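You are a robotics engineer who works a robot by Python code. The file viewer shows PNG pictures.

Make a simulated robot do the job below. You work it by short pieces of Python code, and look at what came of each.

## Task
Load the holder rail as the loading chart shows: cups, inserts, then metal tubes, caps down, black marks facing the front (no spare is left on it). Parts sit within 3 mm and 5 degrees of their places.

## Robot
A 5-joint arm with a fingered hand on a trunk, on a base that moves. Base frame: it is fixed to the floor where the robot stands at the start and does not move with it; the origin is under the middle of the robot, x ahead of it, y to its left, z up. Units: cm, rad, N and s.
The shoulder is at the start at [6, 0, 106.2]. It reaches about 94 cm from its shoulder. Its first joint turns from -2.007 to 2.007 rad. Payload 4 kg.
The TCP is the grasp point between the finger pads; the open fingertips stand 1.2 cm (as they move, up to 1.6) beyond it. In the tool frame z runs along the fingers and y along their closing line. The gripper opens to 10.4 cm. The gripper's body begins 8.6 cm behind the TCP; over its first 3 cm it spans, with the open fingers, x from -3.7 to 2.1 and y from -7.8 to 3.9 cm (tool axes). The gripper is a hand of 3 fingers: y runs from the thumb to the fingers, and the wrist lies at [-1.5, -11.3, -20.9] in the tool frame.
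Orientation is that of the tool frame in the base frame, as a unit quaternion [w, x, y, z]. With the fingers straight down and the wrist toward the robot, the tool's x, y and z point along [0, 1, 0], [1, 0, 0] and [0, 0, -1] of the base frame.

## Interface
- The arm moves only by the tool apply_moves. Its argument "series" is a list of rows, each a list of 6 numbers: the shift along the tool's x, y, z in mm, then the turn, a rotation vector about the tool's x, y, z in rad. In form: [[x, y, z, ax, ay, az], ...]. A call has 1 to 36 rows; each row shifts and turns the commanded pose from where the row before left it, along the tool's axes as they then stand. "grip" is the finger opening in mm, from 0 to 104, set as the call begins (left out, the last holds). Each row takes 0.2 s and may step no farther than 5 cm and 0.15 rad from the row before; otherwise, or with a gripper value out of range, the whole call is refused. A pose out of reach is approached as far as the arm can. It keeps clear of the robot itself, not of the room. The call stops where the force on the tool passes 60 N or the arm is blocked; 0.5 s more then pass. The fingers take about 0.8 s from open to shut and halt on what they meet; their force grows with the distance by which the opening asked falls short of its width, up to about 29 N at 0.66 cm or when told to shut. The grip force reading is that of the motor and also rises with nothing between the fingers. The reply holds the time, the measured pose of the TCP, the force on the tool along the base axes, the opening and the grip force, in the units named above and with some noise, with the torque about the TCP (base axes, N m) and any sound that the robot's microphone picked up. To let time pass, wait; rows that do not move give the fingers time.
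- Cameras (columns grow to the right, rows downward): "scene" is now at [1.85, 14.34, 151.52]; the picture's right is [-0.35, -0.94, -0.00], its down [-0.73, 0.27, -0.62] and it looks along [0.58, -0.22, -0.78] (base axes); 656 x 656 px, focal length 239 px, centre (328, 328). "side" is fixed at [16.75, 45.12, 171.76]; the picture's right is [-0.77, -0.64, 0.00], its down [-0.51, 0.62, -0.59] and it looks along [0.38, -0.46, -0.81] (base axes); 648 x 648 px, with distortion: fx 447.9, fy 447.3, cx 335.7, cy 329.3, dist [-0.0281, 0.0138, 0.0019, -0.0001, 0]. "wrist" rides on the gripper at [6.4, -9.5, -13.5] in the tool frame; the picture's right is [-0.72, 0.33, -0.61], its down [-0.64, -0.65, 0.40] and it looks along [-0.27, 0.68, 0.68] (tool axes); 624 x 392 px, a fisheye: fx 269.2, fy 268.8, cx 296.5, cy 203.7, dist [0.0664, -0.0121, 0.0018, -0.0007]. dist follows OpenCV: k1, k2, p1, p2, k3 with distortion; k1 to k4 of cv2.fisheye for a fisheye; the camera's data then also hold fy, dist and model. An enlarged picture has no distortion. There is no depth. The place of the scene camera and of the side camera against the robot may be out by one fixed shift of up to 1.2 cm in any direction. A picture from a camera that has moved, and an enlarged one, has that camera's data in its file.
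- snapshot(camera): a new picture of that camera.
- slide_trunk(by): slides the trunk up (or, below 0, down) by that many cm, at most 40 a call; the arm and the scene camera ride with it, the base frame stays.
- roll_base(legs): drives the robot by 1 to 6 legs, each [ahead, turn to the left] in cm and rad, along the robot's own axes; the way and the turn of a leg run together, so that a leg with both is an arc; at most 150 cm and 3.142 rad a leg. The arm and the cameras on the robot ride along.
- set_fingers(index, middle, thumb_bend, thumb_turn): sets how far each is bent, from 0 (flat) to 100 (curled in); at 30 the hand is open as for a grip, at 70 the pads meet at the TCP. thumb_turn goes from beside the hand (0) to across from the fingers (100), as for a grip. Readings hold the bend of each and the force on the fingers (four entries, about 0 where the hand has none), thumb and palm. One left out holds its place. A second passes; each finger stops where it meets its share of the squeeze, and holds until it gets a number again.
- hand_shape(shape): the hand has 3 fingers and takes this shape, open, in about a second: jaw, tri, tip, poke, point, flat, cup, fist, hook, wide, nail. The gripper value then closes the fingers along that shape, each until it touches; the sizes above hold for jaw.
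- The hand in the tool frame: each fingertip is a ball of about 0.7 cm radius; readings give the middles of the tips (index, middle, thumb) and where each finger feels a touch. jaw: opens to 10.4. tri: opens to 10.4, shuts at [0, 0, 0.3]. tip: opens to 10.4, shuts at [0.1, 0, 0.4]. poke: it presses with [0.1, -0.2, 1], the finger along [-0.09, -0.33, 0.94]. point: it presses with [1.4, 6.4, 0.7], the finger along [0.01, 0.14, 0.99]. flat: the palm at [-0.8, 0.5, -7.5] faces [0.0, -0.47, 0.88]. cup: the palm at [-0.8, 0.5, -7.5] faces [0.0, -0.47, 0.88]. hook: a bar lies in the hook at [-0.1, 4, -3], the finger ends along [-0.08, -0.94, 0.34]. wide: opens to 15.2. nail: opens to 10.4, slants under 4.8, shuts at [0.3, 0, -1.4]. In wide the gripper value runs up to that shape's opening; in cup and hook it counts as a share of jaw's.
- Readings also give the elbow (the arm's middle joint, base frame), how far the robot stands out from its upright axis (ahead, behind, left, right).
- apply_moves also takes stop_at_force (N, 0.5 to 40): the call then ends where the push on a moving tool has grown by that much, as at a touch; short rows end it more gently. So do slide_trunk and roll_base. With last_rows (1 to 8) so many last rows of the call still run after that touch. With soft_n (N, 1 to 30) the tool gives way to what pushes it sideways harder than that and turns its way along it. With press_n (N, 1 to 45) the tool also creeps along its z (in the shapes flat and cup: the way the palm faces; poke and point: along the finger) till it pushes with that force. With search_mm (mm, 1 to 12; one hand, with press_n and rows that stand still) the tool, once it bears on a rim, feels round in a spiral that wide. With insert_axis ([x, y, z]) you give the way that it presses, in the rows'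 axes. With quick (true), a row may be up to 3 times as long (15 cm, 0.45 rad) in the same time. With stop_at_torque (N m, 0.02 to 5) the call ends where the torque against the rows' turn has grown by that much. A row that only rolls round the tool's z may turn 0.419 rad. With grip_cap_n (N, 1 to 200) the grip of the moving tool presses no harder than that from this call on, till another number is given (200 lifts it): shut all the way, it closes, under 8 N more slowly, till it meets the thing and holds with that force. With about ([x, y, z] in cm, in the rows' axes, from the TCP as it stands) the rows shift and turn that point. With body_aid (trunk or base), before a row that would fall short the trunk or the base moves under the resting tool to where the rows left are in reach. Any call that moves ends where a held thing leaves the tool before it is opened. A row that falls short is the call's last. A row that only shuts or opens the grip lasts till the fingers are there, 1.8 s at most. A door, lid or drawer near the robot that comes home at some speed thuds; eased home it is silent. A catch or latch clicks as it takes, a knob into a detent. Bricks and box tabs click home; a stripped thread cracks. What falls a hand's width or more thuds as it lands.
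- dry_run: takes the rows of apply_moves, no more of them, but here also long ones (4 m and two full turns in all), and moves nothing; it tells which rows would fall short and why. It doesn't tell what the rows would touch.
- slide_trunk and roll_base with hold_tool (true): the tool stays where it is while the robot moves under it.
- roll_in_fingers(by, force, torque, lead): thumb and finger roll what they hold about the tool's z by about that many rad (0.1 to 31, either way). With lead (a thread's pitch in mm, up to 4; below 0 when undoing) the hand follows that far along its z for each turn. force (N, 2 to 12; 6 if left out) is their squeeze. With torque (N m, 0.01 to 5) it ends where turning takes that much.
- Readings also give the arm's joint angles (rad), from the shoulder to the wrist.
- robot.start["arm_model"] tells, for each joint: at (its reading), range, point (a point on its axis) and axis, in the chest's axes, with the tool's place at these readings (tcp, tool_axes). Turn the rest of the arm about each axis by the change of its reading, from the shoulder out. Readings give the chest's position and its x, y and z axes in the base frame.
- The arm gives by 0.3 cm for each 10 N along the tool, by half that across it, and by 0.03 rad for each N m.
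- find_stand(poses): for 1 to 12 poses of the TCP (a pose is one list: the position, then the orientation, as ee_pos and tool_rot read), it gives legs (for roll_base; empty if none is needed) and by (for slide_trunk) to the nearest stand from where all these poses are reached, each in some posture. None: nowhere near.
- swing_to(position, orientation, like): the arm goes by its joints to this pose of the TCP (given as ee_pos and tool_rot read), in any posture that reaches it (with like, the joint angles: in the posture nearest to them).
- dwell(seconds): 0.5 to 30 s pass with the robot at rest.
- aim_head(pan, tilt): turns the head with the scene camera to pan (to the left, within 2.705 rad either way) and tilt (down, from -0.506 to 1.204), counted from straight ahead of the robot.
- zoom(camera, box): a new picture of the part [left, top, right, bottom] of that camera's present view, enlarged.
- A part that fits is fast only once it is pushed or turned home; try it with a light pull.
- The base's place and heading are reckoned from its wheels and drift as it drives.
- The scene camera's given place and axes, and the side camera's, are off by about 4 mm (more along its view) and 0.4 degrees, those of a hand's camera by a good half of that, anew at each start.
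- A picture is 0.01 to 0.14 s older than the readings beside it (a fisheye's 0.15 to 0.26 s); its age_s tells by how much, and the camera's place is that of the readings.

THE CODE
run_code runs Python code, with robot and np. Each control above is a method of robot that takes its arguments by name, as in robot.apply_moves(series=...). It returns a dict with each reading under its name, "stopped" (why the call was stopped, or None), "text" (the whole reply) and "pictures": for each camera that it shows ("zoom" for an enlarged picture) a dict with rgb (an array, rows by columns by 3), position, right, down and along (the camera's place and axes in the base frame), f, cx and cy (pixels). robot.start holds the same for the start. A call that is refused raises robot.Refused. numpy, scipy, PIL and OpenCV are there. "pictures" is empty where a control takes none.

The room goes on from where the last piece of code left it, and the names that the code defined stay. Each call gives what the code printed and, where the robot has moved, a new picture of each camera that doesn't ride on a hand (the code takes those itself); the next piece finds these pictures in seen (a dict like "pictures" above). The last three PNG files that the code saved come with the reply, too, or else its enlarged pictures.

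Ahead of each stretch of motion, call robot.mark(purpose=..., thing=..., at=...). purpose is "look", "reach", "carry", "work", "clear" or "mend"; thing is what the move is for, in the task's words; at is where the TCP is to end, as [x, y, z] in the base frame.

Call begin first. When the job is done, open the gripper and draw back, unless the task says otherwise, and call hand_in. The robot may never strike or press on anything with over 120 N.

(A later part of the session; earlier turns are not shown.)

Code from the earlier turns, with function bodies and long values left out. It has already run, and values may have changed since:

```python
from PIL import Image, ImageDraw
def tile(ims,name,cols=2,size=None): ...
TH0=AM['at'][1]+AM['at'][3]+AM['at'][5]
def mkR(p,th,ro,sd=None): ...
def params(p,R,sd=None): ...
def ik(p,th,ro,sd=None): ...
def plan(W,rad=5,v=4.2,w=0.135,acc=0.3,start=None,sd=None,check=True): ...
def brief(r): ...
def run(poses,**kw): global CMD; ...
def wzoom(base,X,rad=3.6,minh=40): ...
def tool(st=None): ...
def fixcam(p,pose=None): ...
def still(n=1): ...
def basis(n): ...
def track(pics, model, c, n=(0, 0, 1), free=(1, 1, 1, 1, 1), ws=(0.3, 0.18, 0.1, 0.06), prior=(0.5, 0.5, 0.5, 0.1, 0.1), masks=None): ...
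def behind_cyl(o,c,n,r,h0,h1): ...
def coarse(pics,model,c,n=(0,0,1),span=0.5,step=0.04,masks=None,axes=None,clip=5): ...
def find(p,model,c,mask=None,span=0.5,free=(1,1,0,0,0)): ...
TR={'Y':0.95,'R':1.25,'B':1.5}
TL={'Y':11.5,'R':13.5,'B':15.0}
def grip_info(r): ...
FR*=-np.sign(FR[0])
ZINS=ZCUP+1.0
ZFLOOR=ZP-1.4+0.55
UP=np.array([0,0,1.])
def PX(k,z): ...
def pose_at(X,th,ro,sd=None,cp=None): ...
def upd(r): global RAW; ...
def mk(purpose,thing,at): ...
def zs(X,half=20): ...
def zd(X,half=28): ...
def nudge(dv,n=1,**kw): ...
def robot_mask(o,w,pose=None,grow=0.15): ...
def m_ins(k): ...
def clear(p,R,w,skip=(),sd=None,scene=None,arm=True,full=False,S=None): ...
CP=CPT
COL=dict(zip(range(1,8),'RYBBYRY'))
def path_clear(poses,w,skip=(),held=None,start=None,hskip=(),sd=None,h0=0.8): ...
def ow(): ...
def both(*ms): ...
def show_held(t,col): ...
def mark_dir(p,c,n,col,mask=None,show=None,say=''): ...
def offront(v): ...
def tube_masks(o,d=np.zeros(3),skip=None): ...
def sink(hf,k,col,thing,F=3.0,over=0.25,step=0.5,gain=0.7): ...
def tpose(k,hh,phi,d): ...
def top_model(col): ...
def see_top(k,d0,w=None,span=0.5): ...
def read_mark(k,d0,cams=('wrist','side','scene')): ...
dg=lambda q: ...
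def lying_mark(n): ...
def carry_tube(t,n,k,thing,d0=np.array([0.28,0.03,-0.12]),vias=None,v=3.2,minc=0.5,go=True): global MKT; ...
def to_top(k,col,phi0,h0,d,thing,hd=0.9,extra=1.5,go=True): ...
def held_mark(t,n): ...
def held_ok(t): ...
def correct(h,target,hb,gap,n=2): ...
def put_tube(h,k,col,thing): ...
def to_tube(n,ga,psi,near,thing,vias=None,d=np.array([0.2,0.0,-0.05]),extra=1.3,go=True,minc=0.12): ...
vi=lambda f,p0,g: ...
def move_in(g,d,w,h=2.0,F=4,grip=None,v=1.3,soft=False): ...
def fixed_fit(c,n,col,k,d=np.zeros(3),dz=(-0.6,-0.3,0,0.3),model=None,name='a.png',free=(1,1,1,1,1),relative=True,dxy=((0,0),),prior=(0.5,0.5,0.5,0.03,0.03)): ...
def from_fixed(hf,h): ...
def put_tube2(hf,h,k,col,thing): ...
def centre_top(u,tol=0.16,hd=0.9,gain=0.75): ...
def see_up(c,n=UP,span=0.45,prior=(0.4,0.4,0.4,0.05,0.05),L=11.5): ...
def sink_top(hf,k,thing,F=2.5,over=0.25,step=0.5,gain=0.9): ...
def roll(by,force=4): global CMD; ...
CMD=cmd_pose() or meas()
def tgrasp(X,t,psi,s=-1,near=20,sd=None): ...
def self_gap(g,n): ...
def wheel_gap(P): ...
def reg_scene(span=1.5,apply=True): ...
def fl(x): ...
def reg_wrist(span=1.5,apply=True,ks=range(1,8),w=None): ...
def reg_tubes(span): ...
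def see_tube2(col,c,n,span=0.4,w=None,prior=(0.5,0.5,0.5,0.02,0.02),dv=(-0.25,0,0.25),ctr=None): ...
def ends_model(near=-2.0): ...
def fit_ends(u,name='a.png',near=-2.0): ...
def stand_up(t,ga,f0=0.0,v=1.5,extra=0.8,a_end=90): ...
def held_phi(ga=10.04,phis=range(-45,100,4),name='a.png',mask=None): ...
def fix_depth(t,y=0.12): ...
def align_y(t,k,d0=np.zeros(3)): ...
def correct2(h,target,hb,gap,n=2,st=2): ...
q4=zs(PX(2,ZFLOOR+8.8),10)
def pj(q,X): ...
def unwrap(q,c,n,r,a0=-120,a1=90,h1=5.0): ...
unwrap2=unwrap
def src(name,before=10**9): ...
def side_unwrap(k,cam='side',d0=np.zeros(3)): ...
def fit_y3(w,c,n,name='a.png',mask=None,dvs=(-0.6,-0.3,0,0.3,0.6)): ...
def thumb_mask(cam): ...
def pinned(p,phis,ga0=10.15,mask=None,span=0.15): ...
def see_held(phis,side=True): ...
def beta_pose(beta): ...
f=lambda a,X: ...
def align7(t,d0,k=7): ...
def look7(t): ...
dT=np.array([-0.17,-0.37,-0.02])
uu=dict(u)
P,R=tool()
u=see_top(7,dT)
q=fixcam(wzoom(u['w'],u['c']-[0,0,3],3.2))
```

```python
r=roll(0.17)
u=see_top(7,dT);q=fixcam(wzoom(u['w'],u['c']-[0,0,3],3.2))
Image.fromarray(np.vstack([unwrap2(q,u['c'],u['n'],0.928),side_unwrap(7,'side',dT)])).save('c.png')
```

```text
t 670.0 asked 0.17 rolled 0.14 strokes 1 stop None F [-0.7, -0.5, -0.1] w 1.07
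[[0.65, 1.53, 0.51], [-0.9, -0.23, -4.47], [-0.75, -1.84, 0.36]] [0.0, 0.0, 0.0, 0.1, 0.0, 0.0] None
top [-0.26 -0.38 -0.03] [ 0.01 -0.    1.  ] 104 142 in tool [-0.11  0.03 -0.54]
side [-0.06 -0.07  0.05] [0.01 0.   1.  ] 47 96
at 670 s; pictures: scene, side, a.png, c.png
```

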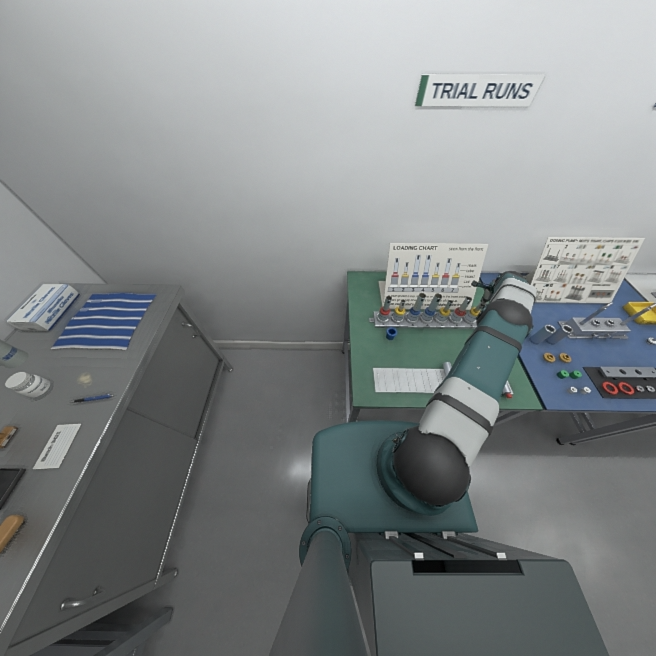

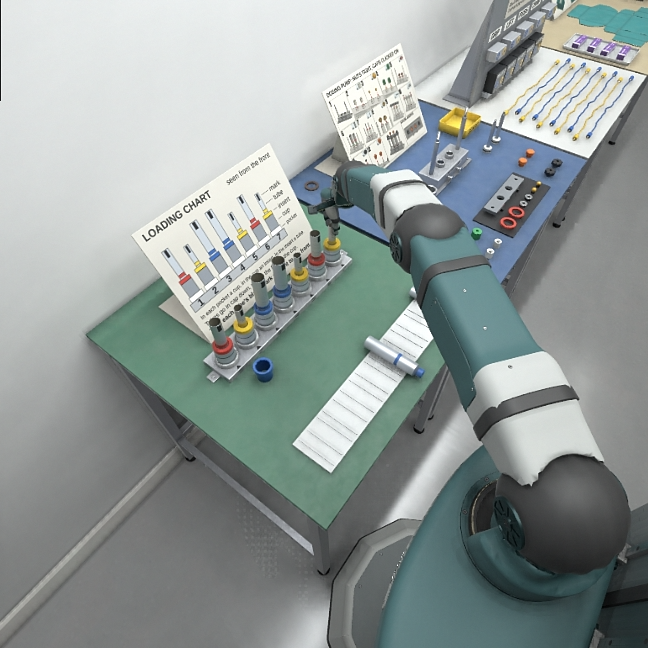

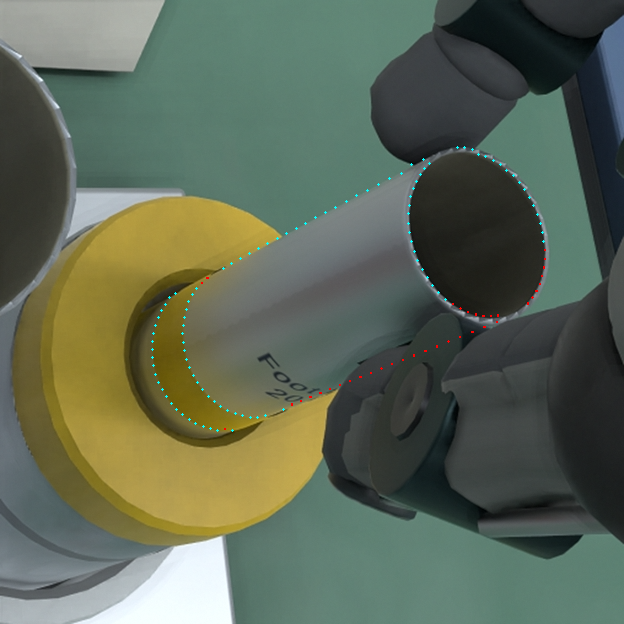

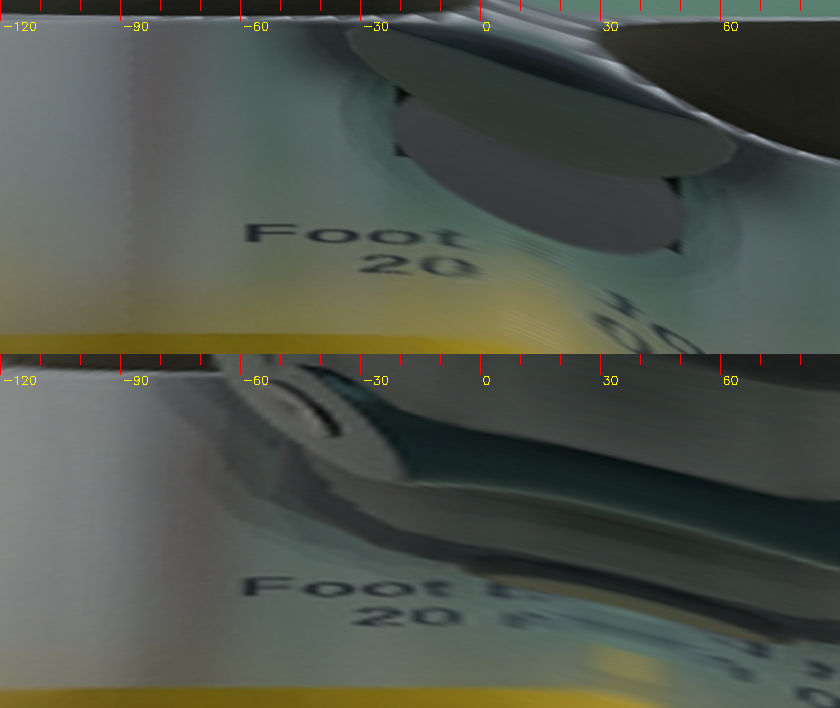

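```python
def check(k,cams=('side','scene')):
    col=COL[k];L=TL[col];P,R=tool();out=[];ims=[];sh=[]
    for cam in cams:
        c=PX(k,ZFLOOR+L);q=(zd if cam=='side' else zs)(c-[0,0,4.5],{'side':30,'scene':16}[cam]);rm=both(robot_mask(q['position'],ow(),(P-dT,R),grow=0.0),*tube_masks(q['position'],skip=k))
        X=PX(k,ZINS);fi=find(q,m_ins(col)[:4],X,both(rm,behind_cyl(q['position'],c,UP,TR[col]+0.1,-L+5.6,0.1)),span=0.5)
        m=top_model(col)[:2]+[('sil',TR[col],-(L-6.9),-0.2)];e1,e2,vv=basis(c-q['position'])
        cc=coarse(q,m,c,UP,span=0.6,step=0.03,masks=[rm],axes=(e1,e2));f=track(q,m,cc,UP,free=(1,1,0,1,1),masks=[rm],ws=(0.1,0.06,0.04),prior=(0.5,0.5,0.5,0.02,0.02))
        v=mark_dir(q,f['c'],f['n'],col,None,sh,'      ')
        print(k,col,cam,'insert',(fi['c']-X).round(2),fi['good'],'top',(f['c']-c).round(2),'axis',f['n'][:2].round(3),f['good'],f['tot'],'MARK',None if v is None else round(offront(v),1));ims.append(f['ims'][0])
    return ims
ims=[]
for k in range(1,7): ims+=check(k)
tile(ims,'a.png',4,400)
```

```text
edges 2.7 47.0 width 44.3 off front -4.3
1 R side insert [-0.11 -0.03  0.  ] 104 top [-0.15 -0.06 -0.07] axis [ 0.04 -0.02] 112 112 MARK -4.3
       edges -6.7 36.5 width 43.2 off front -4.5
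1 R scene insert [-0.16 -0.08  0.  ] 108 top [-0.13 -0.14 -0.13] axis [ 0.06 -0.02] 111 112 MARK -4.5
       edges 9.3 54.6 width 45.4 off front -1.2
2 Y side insert [ 0.02 -0.06  0.  ] 111 top [0.01 0.11 0.  ] axis [0.03 0.01] 91 92 MARK -1.2
       edges -0.2 42.8 width 43.0 off front -1.5
2 Y scene insert [-0.02 -0.11  0.  ] 114 top [-0.03  0.05  0.01] axis [0.05 0.  ] 92 92 MARK -1.5
       edges 16.2 60.3 width 44.1 off front -0.8
3 B side insert [ 0.07 -0.11  0.  ] 98 top [-0.02 -0.16  0.01] axis [ 0.03 -0.02] 128 128 MARK -0.8
       edges 5.5 48.6 width 43.1 off front -1.7
3 B scene insert [ 0.03 -0.16  0.  ] 91 top [-0.1  -0.22 -0.04] axis [-0.01  0.  ] 125 128 MARK -1.7
       edges 20.5 64.5 width 44.0 off front -0.5
4 B side insert [-0.01 -0.08  0.  ] 99 top [-0.08 -0.12 -0.08] axis [ 0.03 -0.02] 127 128 MARK -0.5
       edges 10.2 53.5 width 43.2 off front -0.9
4 B scene insert [-0.07 -0.11  0.  ] 92 top [-0.15 -0.15 -0.06] axis [ 0.04 -0.02] 128 128 MARK -0.9
       edges 24.0 None width None off front 0.6
5 Y side insert [-0.04  0.07  0.  ] 111 top [ 0.08  0.07 -0.05] axis [ 0.04 -0.01] 92 92 MARK 0.6
       edges 14.0 57.6 width 43.7 off front 0.3
5 Y scene insert [-0.09  0.04  0.  ] 111 top [ 0.04  0.04 -0.06] axis [ 0.05 -0.02] 92 92 MARK 0.3
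       edges 27.0 None width None off front -0.1
6 R side insert [-0.07 -0.05  0.  ] 100 top [ 0.01 -0.03 -0.09] axis [ 0.03 -0.02] 111 112 MARK -0.1
       edges 16.7 59.2 width 42.5 off front -1.2
6 R scene insert [-0.14 -0.05  0.  ] 101 top [-0.09 -0.03 -0.1 ] axis [0.   0.01] 108 112 MARK -1.2
at 670 s; pictures: a.png
```

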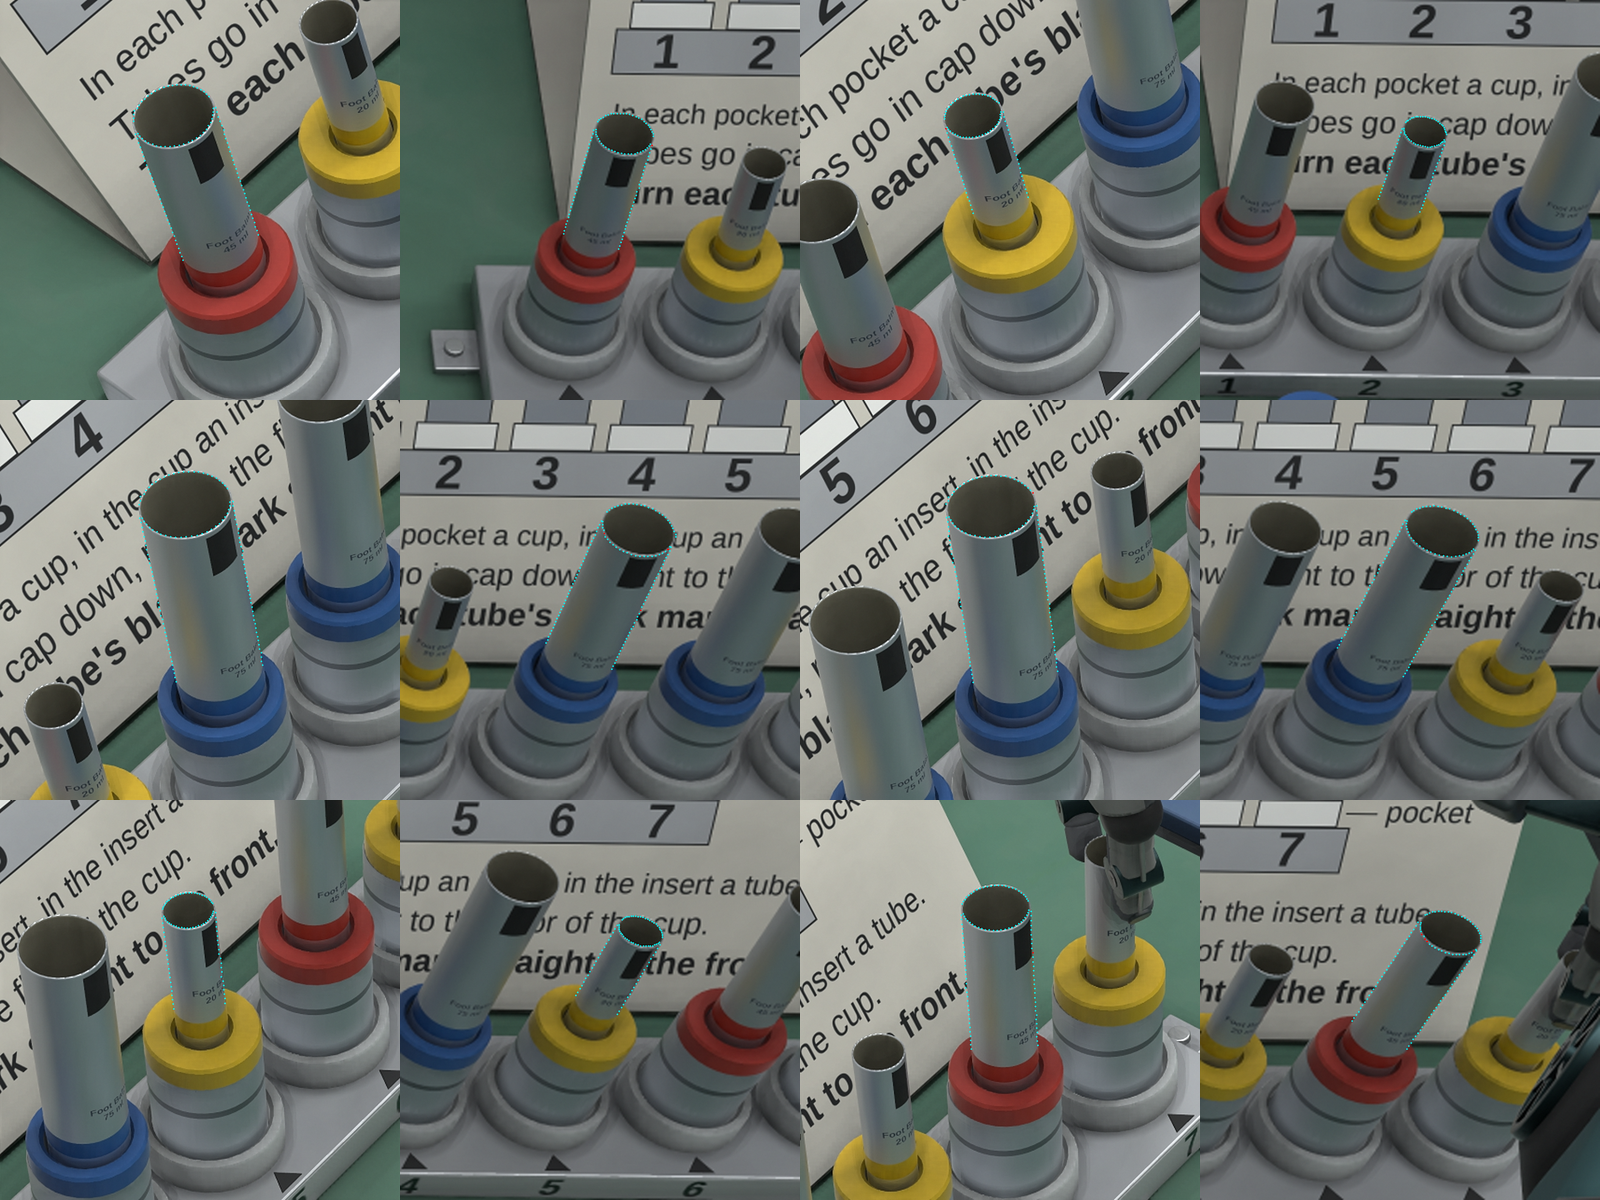

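```python
print('FR',FR,np.degrees(np.arctan2(FR[1],FR[0])),'pocket line',np.degrees(np.arctan2(*(PX(1,0)-PX(7,0))[[1,0]])))
for cam in ('side','scene'):
    C=[]
    for k in range(1,8):
        X=PX(k,ZINS);c=PX(k,ZFLOOR+TL[COL[k]]);q=(zd if cam=='side' else zs)(X-[0,0,1],{'side':20,'scene':11}[cam]);P,R=tool()
        rm=both(robot_mask(q['position'],ow(),(P-dT,R),grow=0.0),*tube_masks(q['position']))
        fi=find(q,m_ins(COL[k])[:4],X,rm,span=0.5);C.append(fi['c'])
    C=np.array(C);a=np.polyfit(C[:,1],C[:,0],1);print(cam,'front from inserts',(180-np.degrees(np.arctan(a[0])))%360,(C[:,0]-np.polyval(a,C[:,1])).round(2))
ims=[]
for k in (1,6):
    for cam in ('side','scene'):
        col=COL[k];c=PX(k,ZFLOOR+TL[col]);q2=(zd if cam=='side' else zs)(c-[0,0,2.6],{'side':18,'scene':10}[cam]);rm=both(*tube_masks(q2['position'],skip=k))
        m=top_model(col)[:2]+[('sil',TR[col],-5.5,-0.2)];e1,e2,vv=basis(c-q2['position'])
        cc=coarse(q2,m,c,UP,span=0.6,step=0.03,masks=[rm],axes=(e1,e2));f=track(q2,m,cc,UP,free=(1,1,0,0,0),masks=[rm],ws=(0.1,0.06,0.04))
        v=mark_dir(q2,f['c'],UP,col,None,[],'%d %s'%(k,cam));ims.append(unwrap2(q2,f['c'],UP,TR[col],h1=5.8))
Image.fromarray(np.vstack([np.hstack(ims[:2]),np.hstack(ims[2:])])).save('a.png')
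```

```text
FR [-1.   -0.05  0.  ] -177.1174351493414 pocket line 92.88256485065862
side front from inserts 182.88688502656555 [-0.1   0.05  0.1   0.01 -0.   -0.07  0.01]
scene front from inserts 182.88866533190043 [-0.09  0.05  0.1   0.01 -0.   -0.08  0.02]
1 side edges 2.7 47.2 width 44.5 off front -4.3
1 scene edges -6.7 36.3 width 43.0 off front -4.6
6 side edges 26.6 None width None off front -1.1
6 scene edges 16.8 59.0 width 42.2 off front -1.6
at 670 s; pictures: a.png
```

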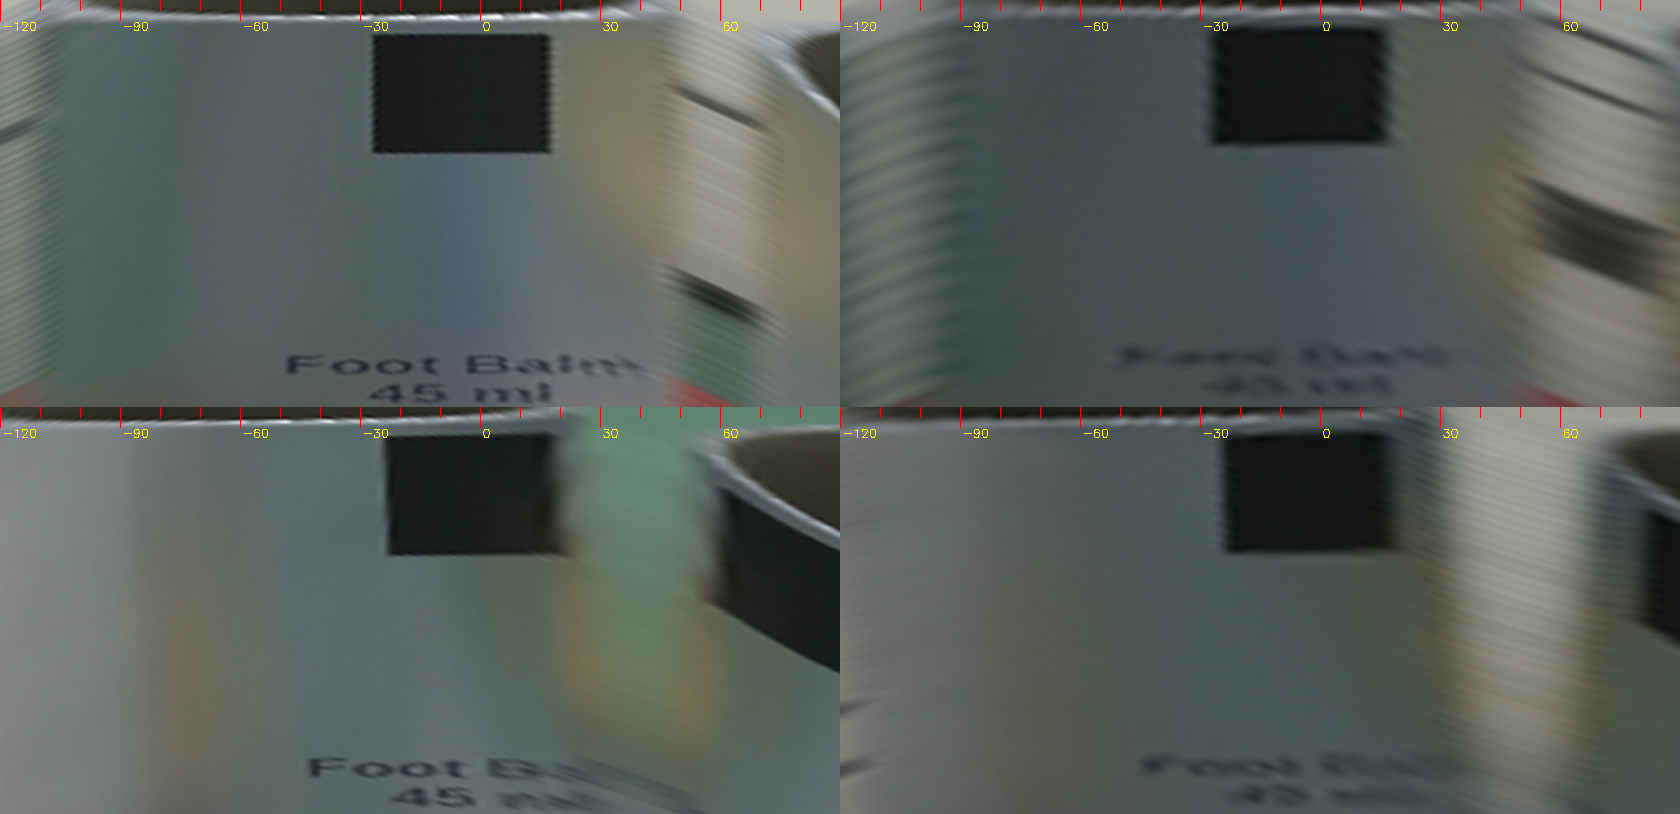

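```python
c=PX(1,ZFLOOR+13.5);m=top_model('R')[:2]+[('sil',1.25,-5.5,-0.2)];e1,e2,vv=basis(c-q4['position'])
cc=coarse(q4,m,c,UP,span=0.6,step=0.03,axes=(e1,e2));f=track(q4,m,cc,UP,free=(1,1,0,0,0),ws=(0.1,0.06,0.04));v=mark_dir(q4,f['c'],UP,'R',None,[],'at 594 s')
for phi in (84,87,90,93,96):
    W=tpose(1,12.6,phi,np.zeros(3));p=np.array(W[:3]);R=mkR(p,W[3],W[4]);print(phi,dg(ik(p,W[3],W[4])),'y azimuth %.2f'%np.degrees(np.arctan2(R[1,1],R[0,1])),[x[:2] for x in clear(p,R,4.0,full=True)[:3]])
d1=np.array([-0.1,0.0,-0.03]);p0=CMD[0];th,ro,_=params(*CMD);W1=tpose(1,12.6,90,d1);p1=np.array(W1[:3])
W=[[*(p0+[0,0,3.0]),th,ro],[*(p0+[-3,3,7.2]),th,ro],[*(p1+[-3,-6,5.2]),th,ro],[*(p1+[0,0,3.0]),th,ro],W1]
poses=plan(W,rad=3,v=4.0,acc=0.3);c=path_clear([(p-dT*max(0,1-i/5),R) for i,(p,R) in enumerate(poses)],4.0,start=(tool()[0]-dT,tool()[1]))
```

```text
at 594 s edges -6.5 36.6 width 43.1 off front -4.4
84 [50. 95. -3. 10.] y azimuth -13.66 [(0.69, 'T1'), (4.86, 'T2'), (6.24, 'cup1')]
87 [50. 95. -2.  5.] y azimuth -9.47 [(0.69, 'T1'), (5.05, 'T2'), (6.24, 'cup1')]
90 [50. 94. -1.  0.] y azimuth -5.21 [(0.69, 'T1'), (5.24, 'T2'), (6.24, 'cup1')]
93 [50. 94. -1. -5.] y azimuth -0.94 [(0.69, 'T1'), (5.43, 'T2'), (6.24, 'cup1')]
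96 [ 50.  94.  -2. -10.] y azimuth 3.29 [(0.69, 'T1'), (5.45, 'T2'), (6.24, 'cup1')]
15 rows; clearance [('T1', (0.63, (0.1, 2.7, 0.4), '49/50')), ('T7', (0.95, (0.1, 2.7, 0.4), '1/50')), ('T4', (2.04, (0.1, 2.7, 0.4), '26/50')), ('T3', (2.04, (0.1, 2.7, 0.4), '33/50')), ('T6', (2.71, (0.0, -3.4, -1.4), '1/50')), ('T2', (4.88, (0.1, 2.7, 0.4), '44/50'))]
at 670 s; pictures: none, as the robot has not moved
```

```python
mk('clear','yellow tube',p0+[0,0,3]);r=run(poses[:3],grip=42) if False else None
mk('mend','red tube',p1);r=run(poses+[poses[-1]]*2,grip=42)
o,u=read_mark(1,d1,cams=('wrist','side'));print(o)
ims=check(7);tile(ims,'c.png',2,560)
```

```text
t 673.7 stop None p [72.74, 22.53, 99.38] F [0.3, 0.3, 0.0] T [-0.01, 0.01, 0.02] w 4.07 gf 0.1
top [-0.17 -0.16 -0.23] [0.01 0.   1.  ] 114 162 in tool [-0.15  0.01 -0.38]
wrist edges 16.2 None width None off front -4.0
   side [-0.13 -0.08 -0.06] 33 88
side edges 2.0 None width None off front -5.0
{'wrist': -4.0, 'side': -5.0}
       no mark in view 77 82
7 Y side insert [-0.5 -0.5  0. ] 0 top [ 0.27 -0.49  0.64] axis [0. 0.] 0 92 MARK None
       no mark in view 53 58
7 Y scene insert [-0.5 -0.5  0. ] 0 top [ 0.23 -0.52  0.63] axis [0. 0.] 0 92 MARK None
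at 674 s; pictures: scene, side, a.png, b.png, c.png
```

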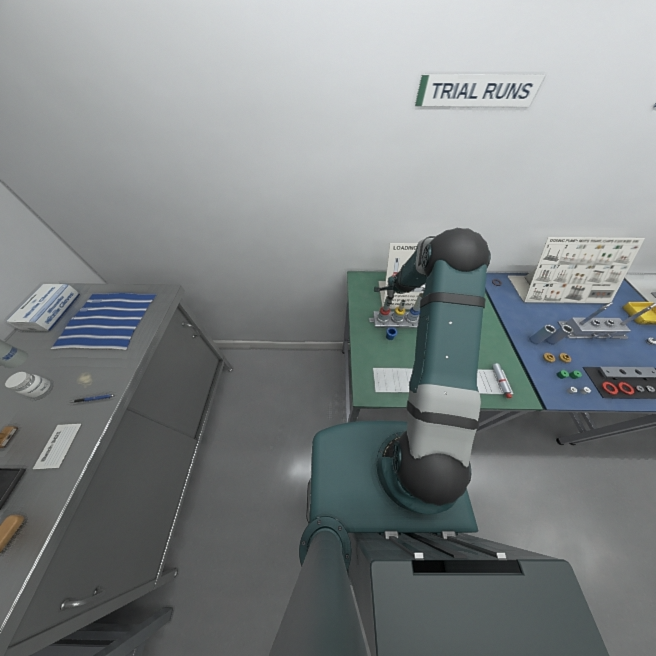

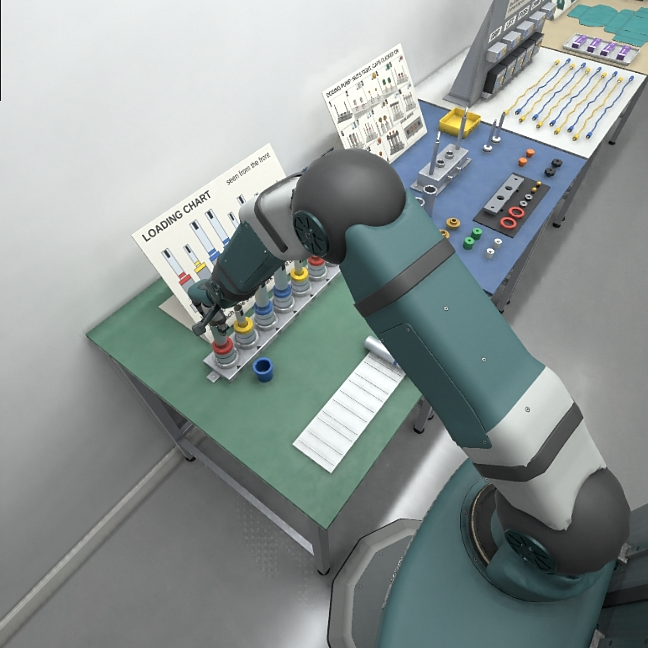

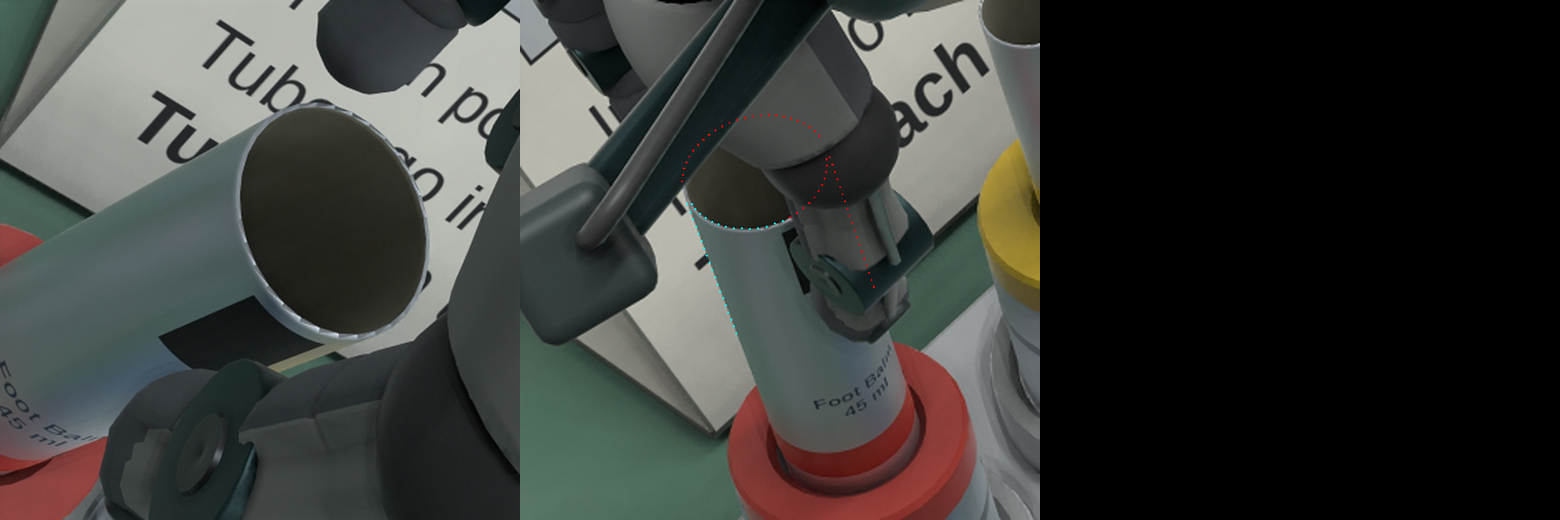

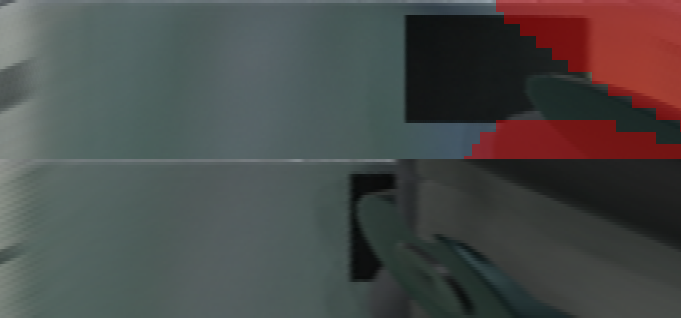

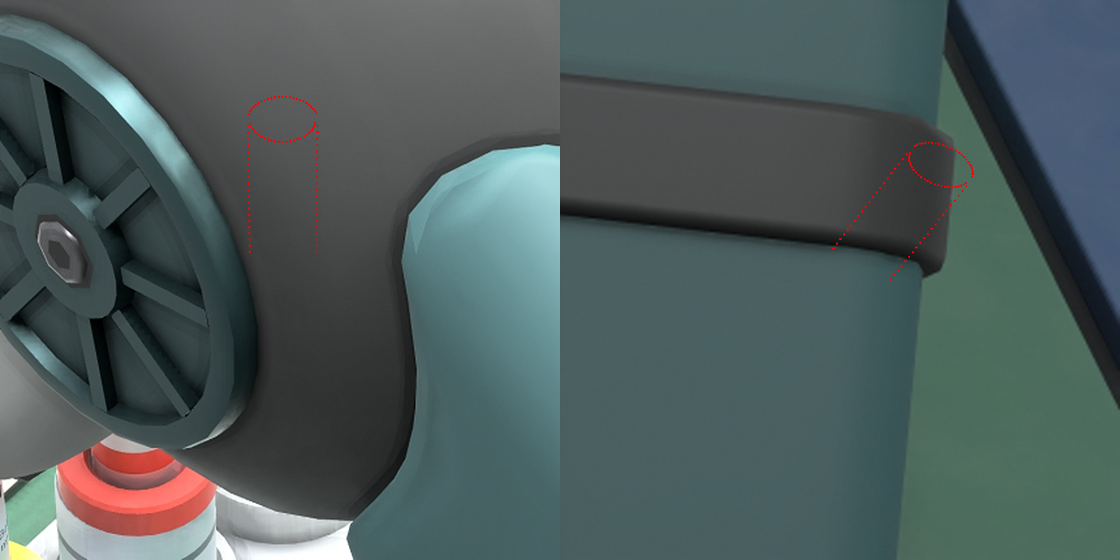

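```python
P,R=tool();e=R@np.array([-0.2,-0.05,0.12])
r=nudge(0.8*e,1,grip=0,grip_cap_n=3);grip_info(r)
if min(r['finger forces'][0],r['finger forces'][4])<1.2: r=upd(robot.dwell(seconds=0.8));brief(r);grip_info(r)
d1=u['c']-PX(1,ZFLOOR+13.5)
u=see_top(1,d1);q=fixcam(wzoom(u['w'],u['c']-[0,0,3],3.4))
Image.fromarray(np.vstack([unwrap2(q,u['c'],u['n'],1.25,h1=5.8),side_unwrap(1,'side',d1)])).save('c.png')
```

```text
t 674.4 stop None p [72.67, 22.36, 99.31] F [-0.6, -0.3, -0.1] T [-0.01, 0.01, 0.02] w 2.69 gf 0.1
[[0.05, 2.03, 0.34], [-0.86, -0.43, -4.72], [-0.02, -2.19, 0.28]] [0.0, 0.1, 0.0, 0.0, 0.0, 0.0] None
t 675.2 stop None p [72.66, 22.35, 99.32] F [0.3, -0.1, -0.2] T [0.02, 0.01, -0.01] w 1.73 gf 2.2
[[0.01, 1.56, 0.43], [-0.87, -0.39, -5.02], [-0.07, -2.01, 0.31]] [4.0, 0.1, 0.0, 0.0, 4.1, 0.0] [[0.09, 0.97, 0.47], None, [0.09, -1.38, 0.25]]
top [-0.25 -0.11 -0.06] [-0.01  0.    1.  ] 118 162 in tool [ 0.04  0.01 -0.61]
side [-0.09 -0.03 -0.04] [-0.03  0.02  1.  ] 38 96
at 675 s; pictures: scene, side, a.png, c.png
```

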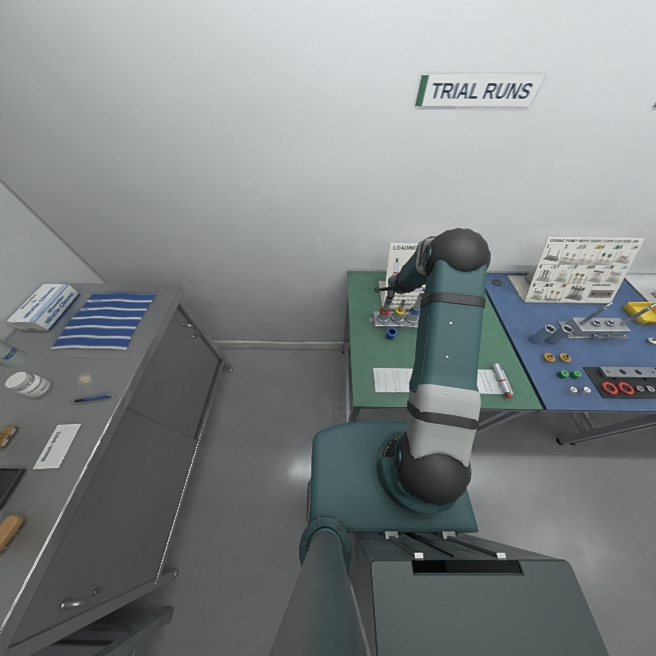

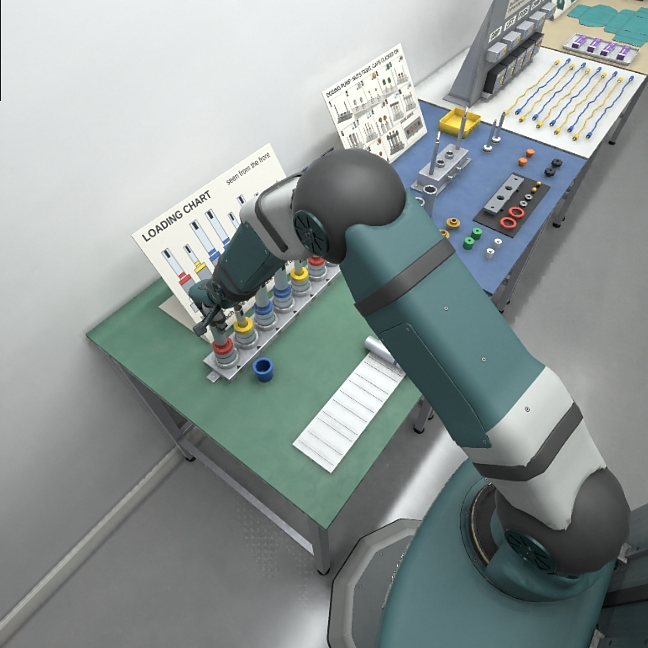

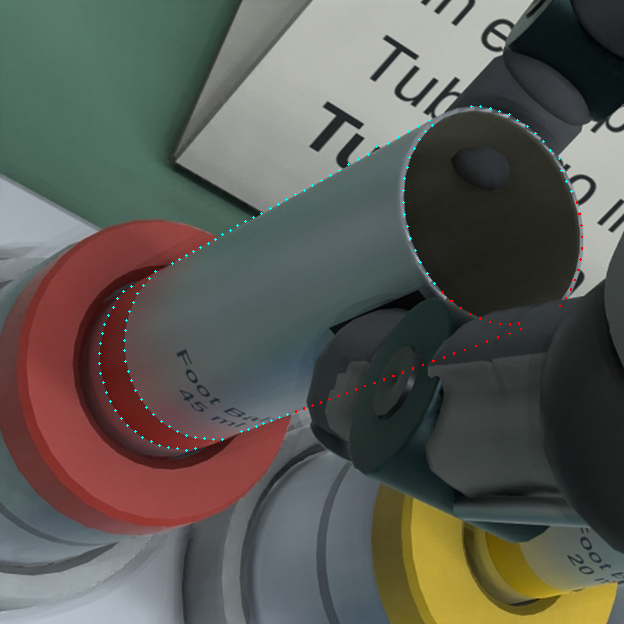

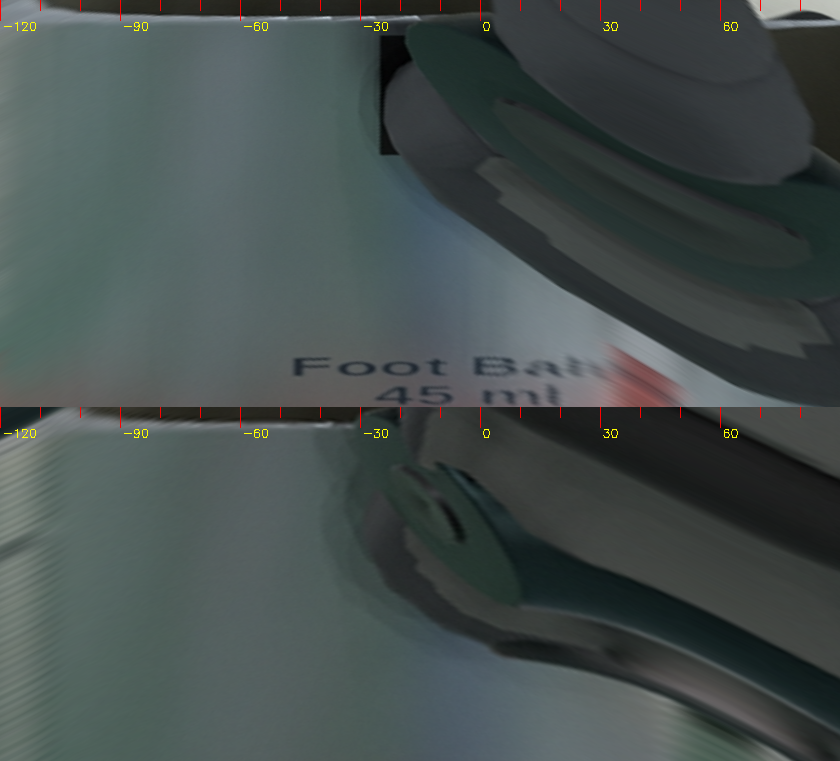

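```python
X=CMD[0]+CMD[1]@CP;poses=[]
for ph_ in (91.05,92.1):
    th,ro=beta_pose(ph_);poses.append(pose_at(X,th,ro))
print(np.degrees(np.arctan2(CMD[1][1,1],CMD[1][0,1])),np.degrees(np.arctan2(poses[-1][1][1,1],poses[-1][1][0,1])))
mk('work','red tube',poses[-1][0]);r=run(poses+[poses[-1]]*2);grip_info(r)
u=see_top(1,d1);q=fixcam(wzoom(u['w'],u['c']-[0,0,3],3.4))
Image.fromarray(unwrap2(q,u['c'],u['n'],1.25,h1=5.8)).save('c.png')
```

```text
-5.361337546361729 -2.3762990271797193
t 676.1 stop None p [72.72, 22.37, 99.27] F [0.0, -0.1, -0.9] T [0.0, -0.01, 0.0] w 1.77 gf 3.3
[[0.01, 1.56, 0.43], [-0.87, -0.39, -5.24], [-0.07, -2.01, 0.31]] [4.1, 0.1, 0.0, 0.0, 4.1, 0.1] [[0.05, 1.17, 0.46], None, [0.05, -1.32, 0.25]]
top [-0.14 -0.18 -0.13] [0. 0. 1.] 120 162 in tool [ 0.04  0.07 -0.55]
at 676 s; pictures: scene, side, a.png, c.png
```

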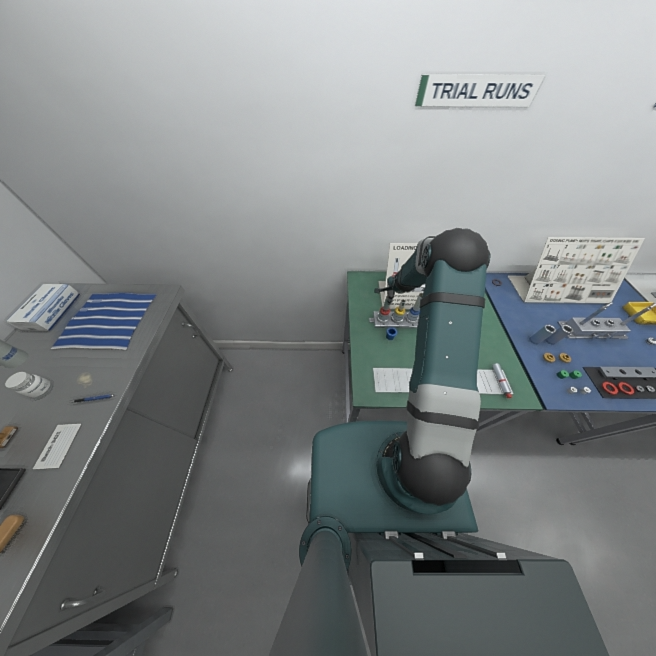

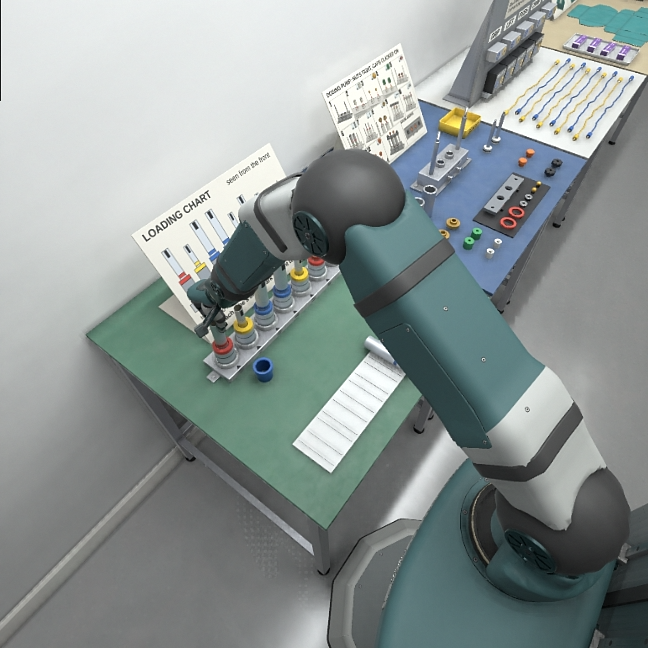

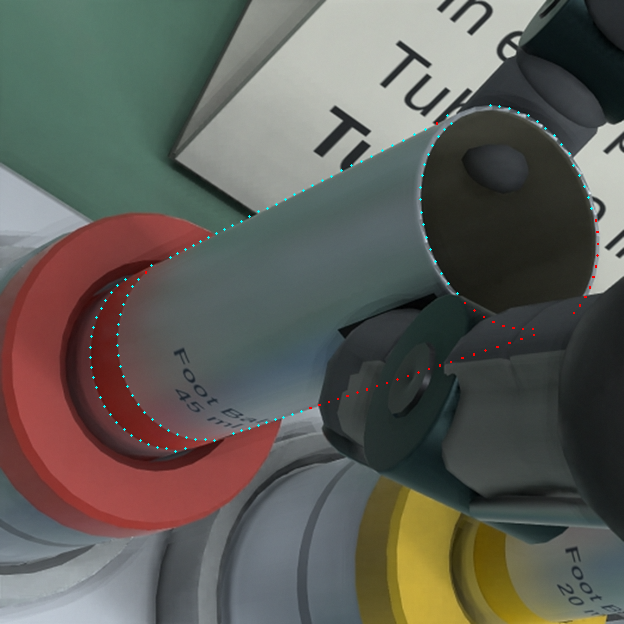

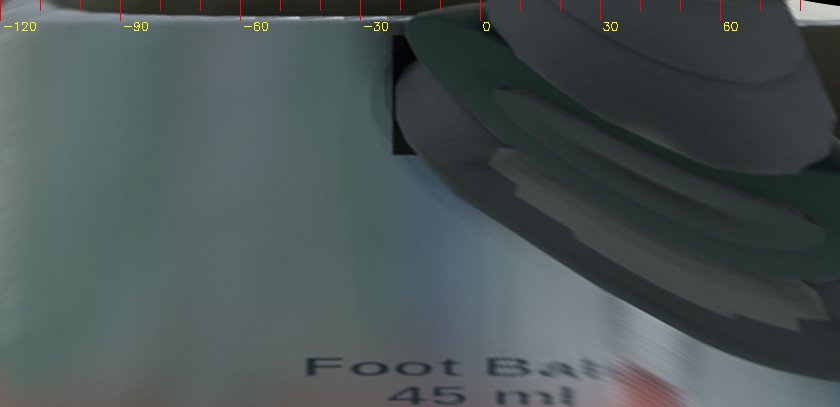

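```python
mk('clear','red tube',CMD[0]);r=run(still(3),grip=44)
o,u=read_mark(1,d1,cams=('wrist','side'));print(o)
cams={'side':np.array(zd(PX(4,96),30)['position']),'scene':np.array(zs(PX(4,96),16)['position'])}
tops=np.array([PX(k,ZFLOOR+TL[COL[k]]-hh)+dx for k in range(1,8) for hh in (0,3,6) for dx in ([0,1.5,0],[0,-1.5,0])])
for p in [(55,20,106),(48,20,106),(45,10,104),(48,0,104),(50,-8,104),(45,-10,104),(50,-18,104),(50,34,106),(45,40,106),(40,22,104)]:
    p=np.array(p,float);R=mkR(p,TH0,0);q=ik(p,TH0,0)
    print(p,dg(q),{c:''.join('x' if m else '.' for m in robot_mask(o_,6,(p,R),grow=1.0)(tops).reshape(7,-1).any(1)) for c,o_ in cams.items()})
```

```text
t 677.7 stop None p [72.73, 22.36, 99.27] F [-0.5, -0.2, 0.0] T [0.02, 0.03, 0.03] w 4.19 gf 0.1
top [-0.1  -0.13 -0.22] [0.01 0.   1.  ] 134 162 in tool [ 0.09  0.09 -0.48]
wrist edges 19.3 65.4 width 46.0 off front 1.4
   side [-0.05 -0.05 -0.01] 32 88
   (odd width 14.3)side edges 7.3 None width None off front 0.3
{'wrist': 1.4, 'side': 0.3}
[ 55.  20. 106.] [ 25. 129. -11.   0.] {'side': 'xxxxxxx', 'scene': 'xxxxxxx'}
[ 48.  20. 106.] [ 18. 142. -17.   0.] {'side': '.......', 'scene': 'xxxxxxx'}
[ 45.  10. 104.] [ 21. 143. -22.   0.] {'side': '.......', 'scene': '....xxx'}
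[ 48.   0. 104.] [ 27. 131. -15.   0.] {'side': '.......', 'scene': '......x'}
[ 50.  -8. 104.] [ 33. 119.  -9.   0.] {'side': '.......', 'scene': '......x'}
[ 45. -10. 104.] [ 30. 125. -12.   0.] {'side': '.......', 'scene': '.......'}
[ 50. -18. 104.] [ 39. 106.  -2.   0.] {'side': '.......', 'scene': '.......'}
[ 50.  34. 106.] [ 22. 135. -14.   0.] {'side': '....xxx', 'scene': 'xxxxxxx'}
[ 45.  40. 106.] [ 19. 140. -16.   0.] {'side': '.......', 'scene': 'xxxxxxx'}
[ 40.  22. 104.] [ 16. 156. -29.   0.] {'side': '.......', 'scene': '...xxxx'}
at 678 s; pictures: scene, side, a.png, b.png
```

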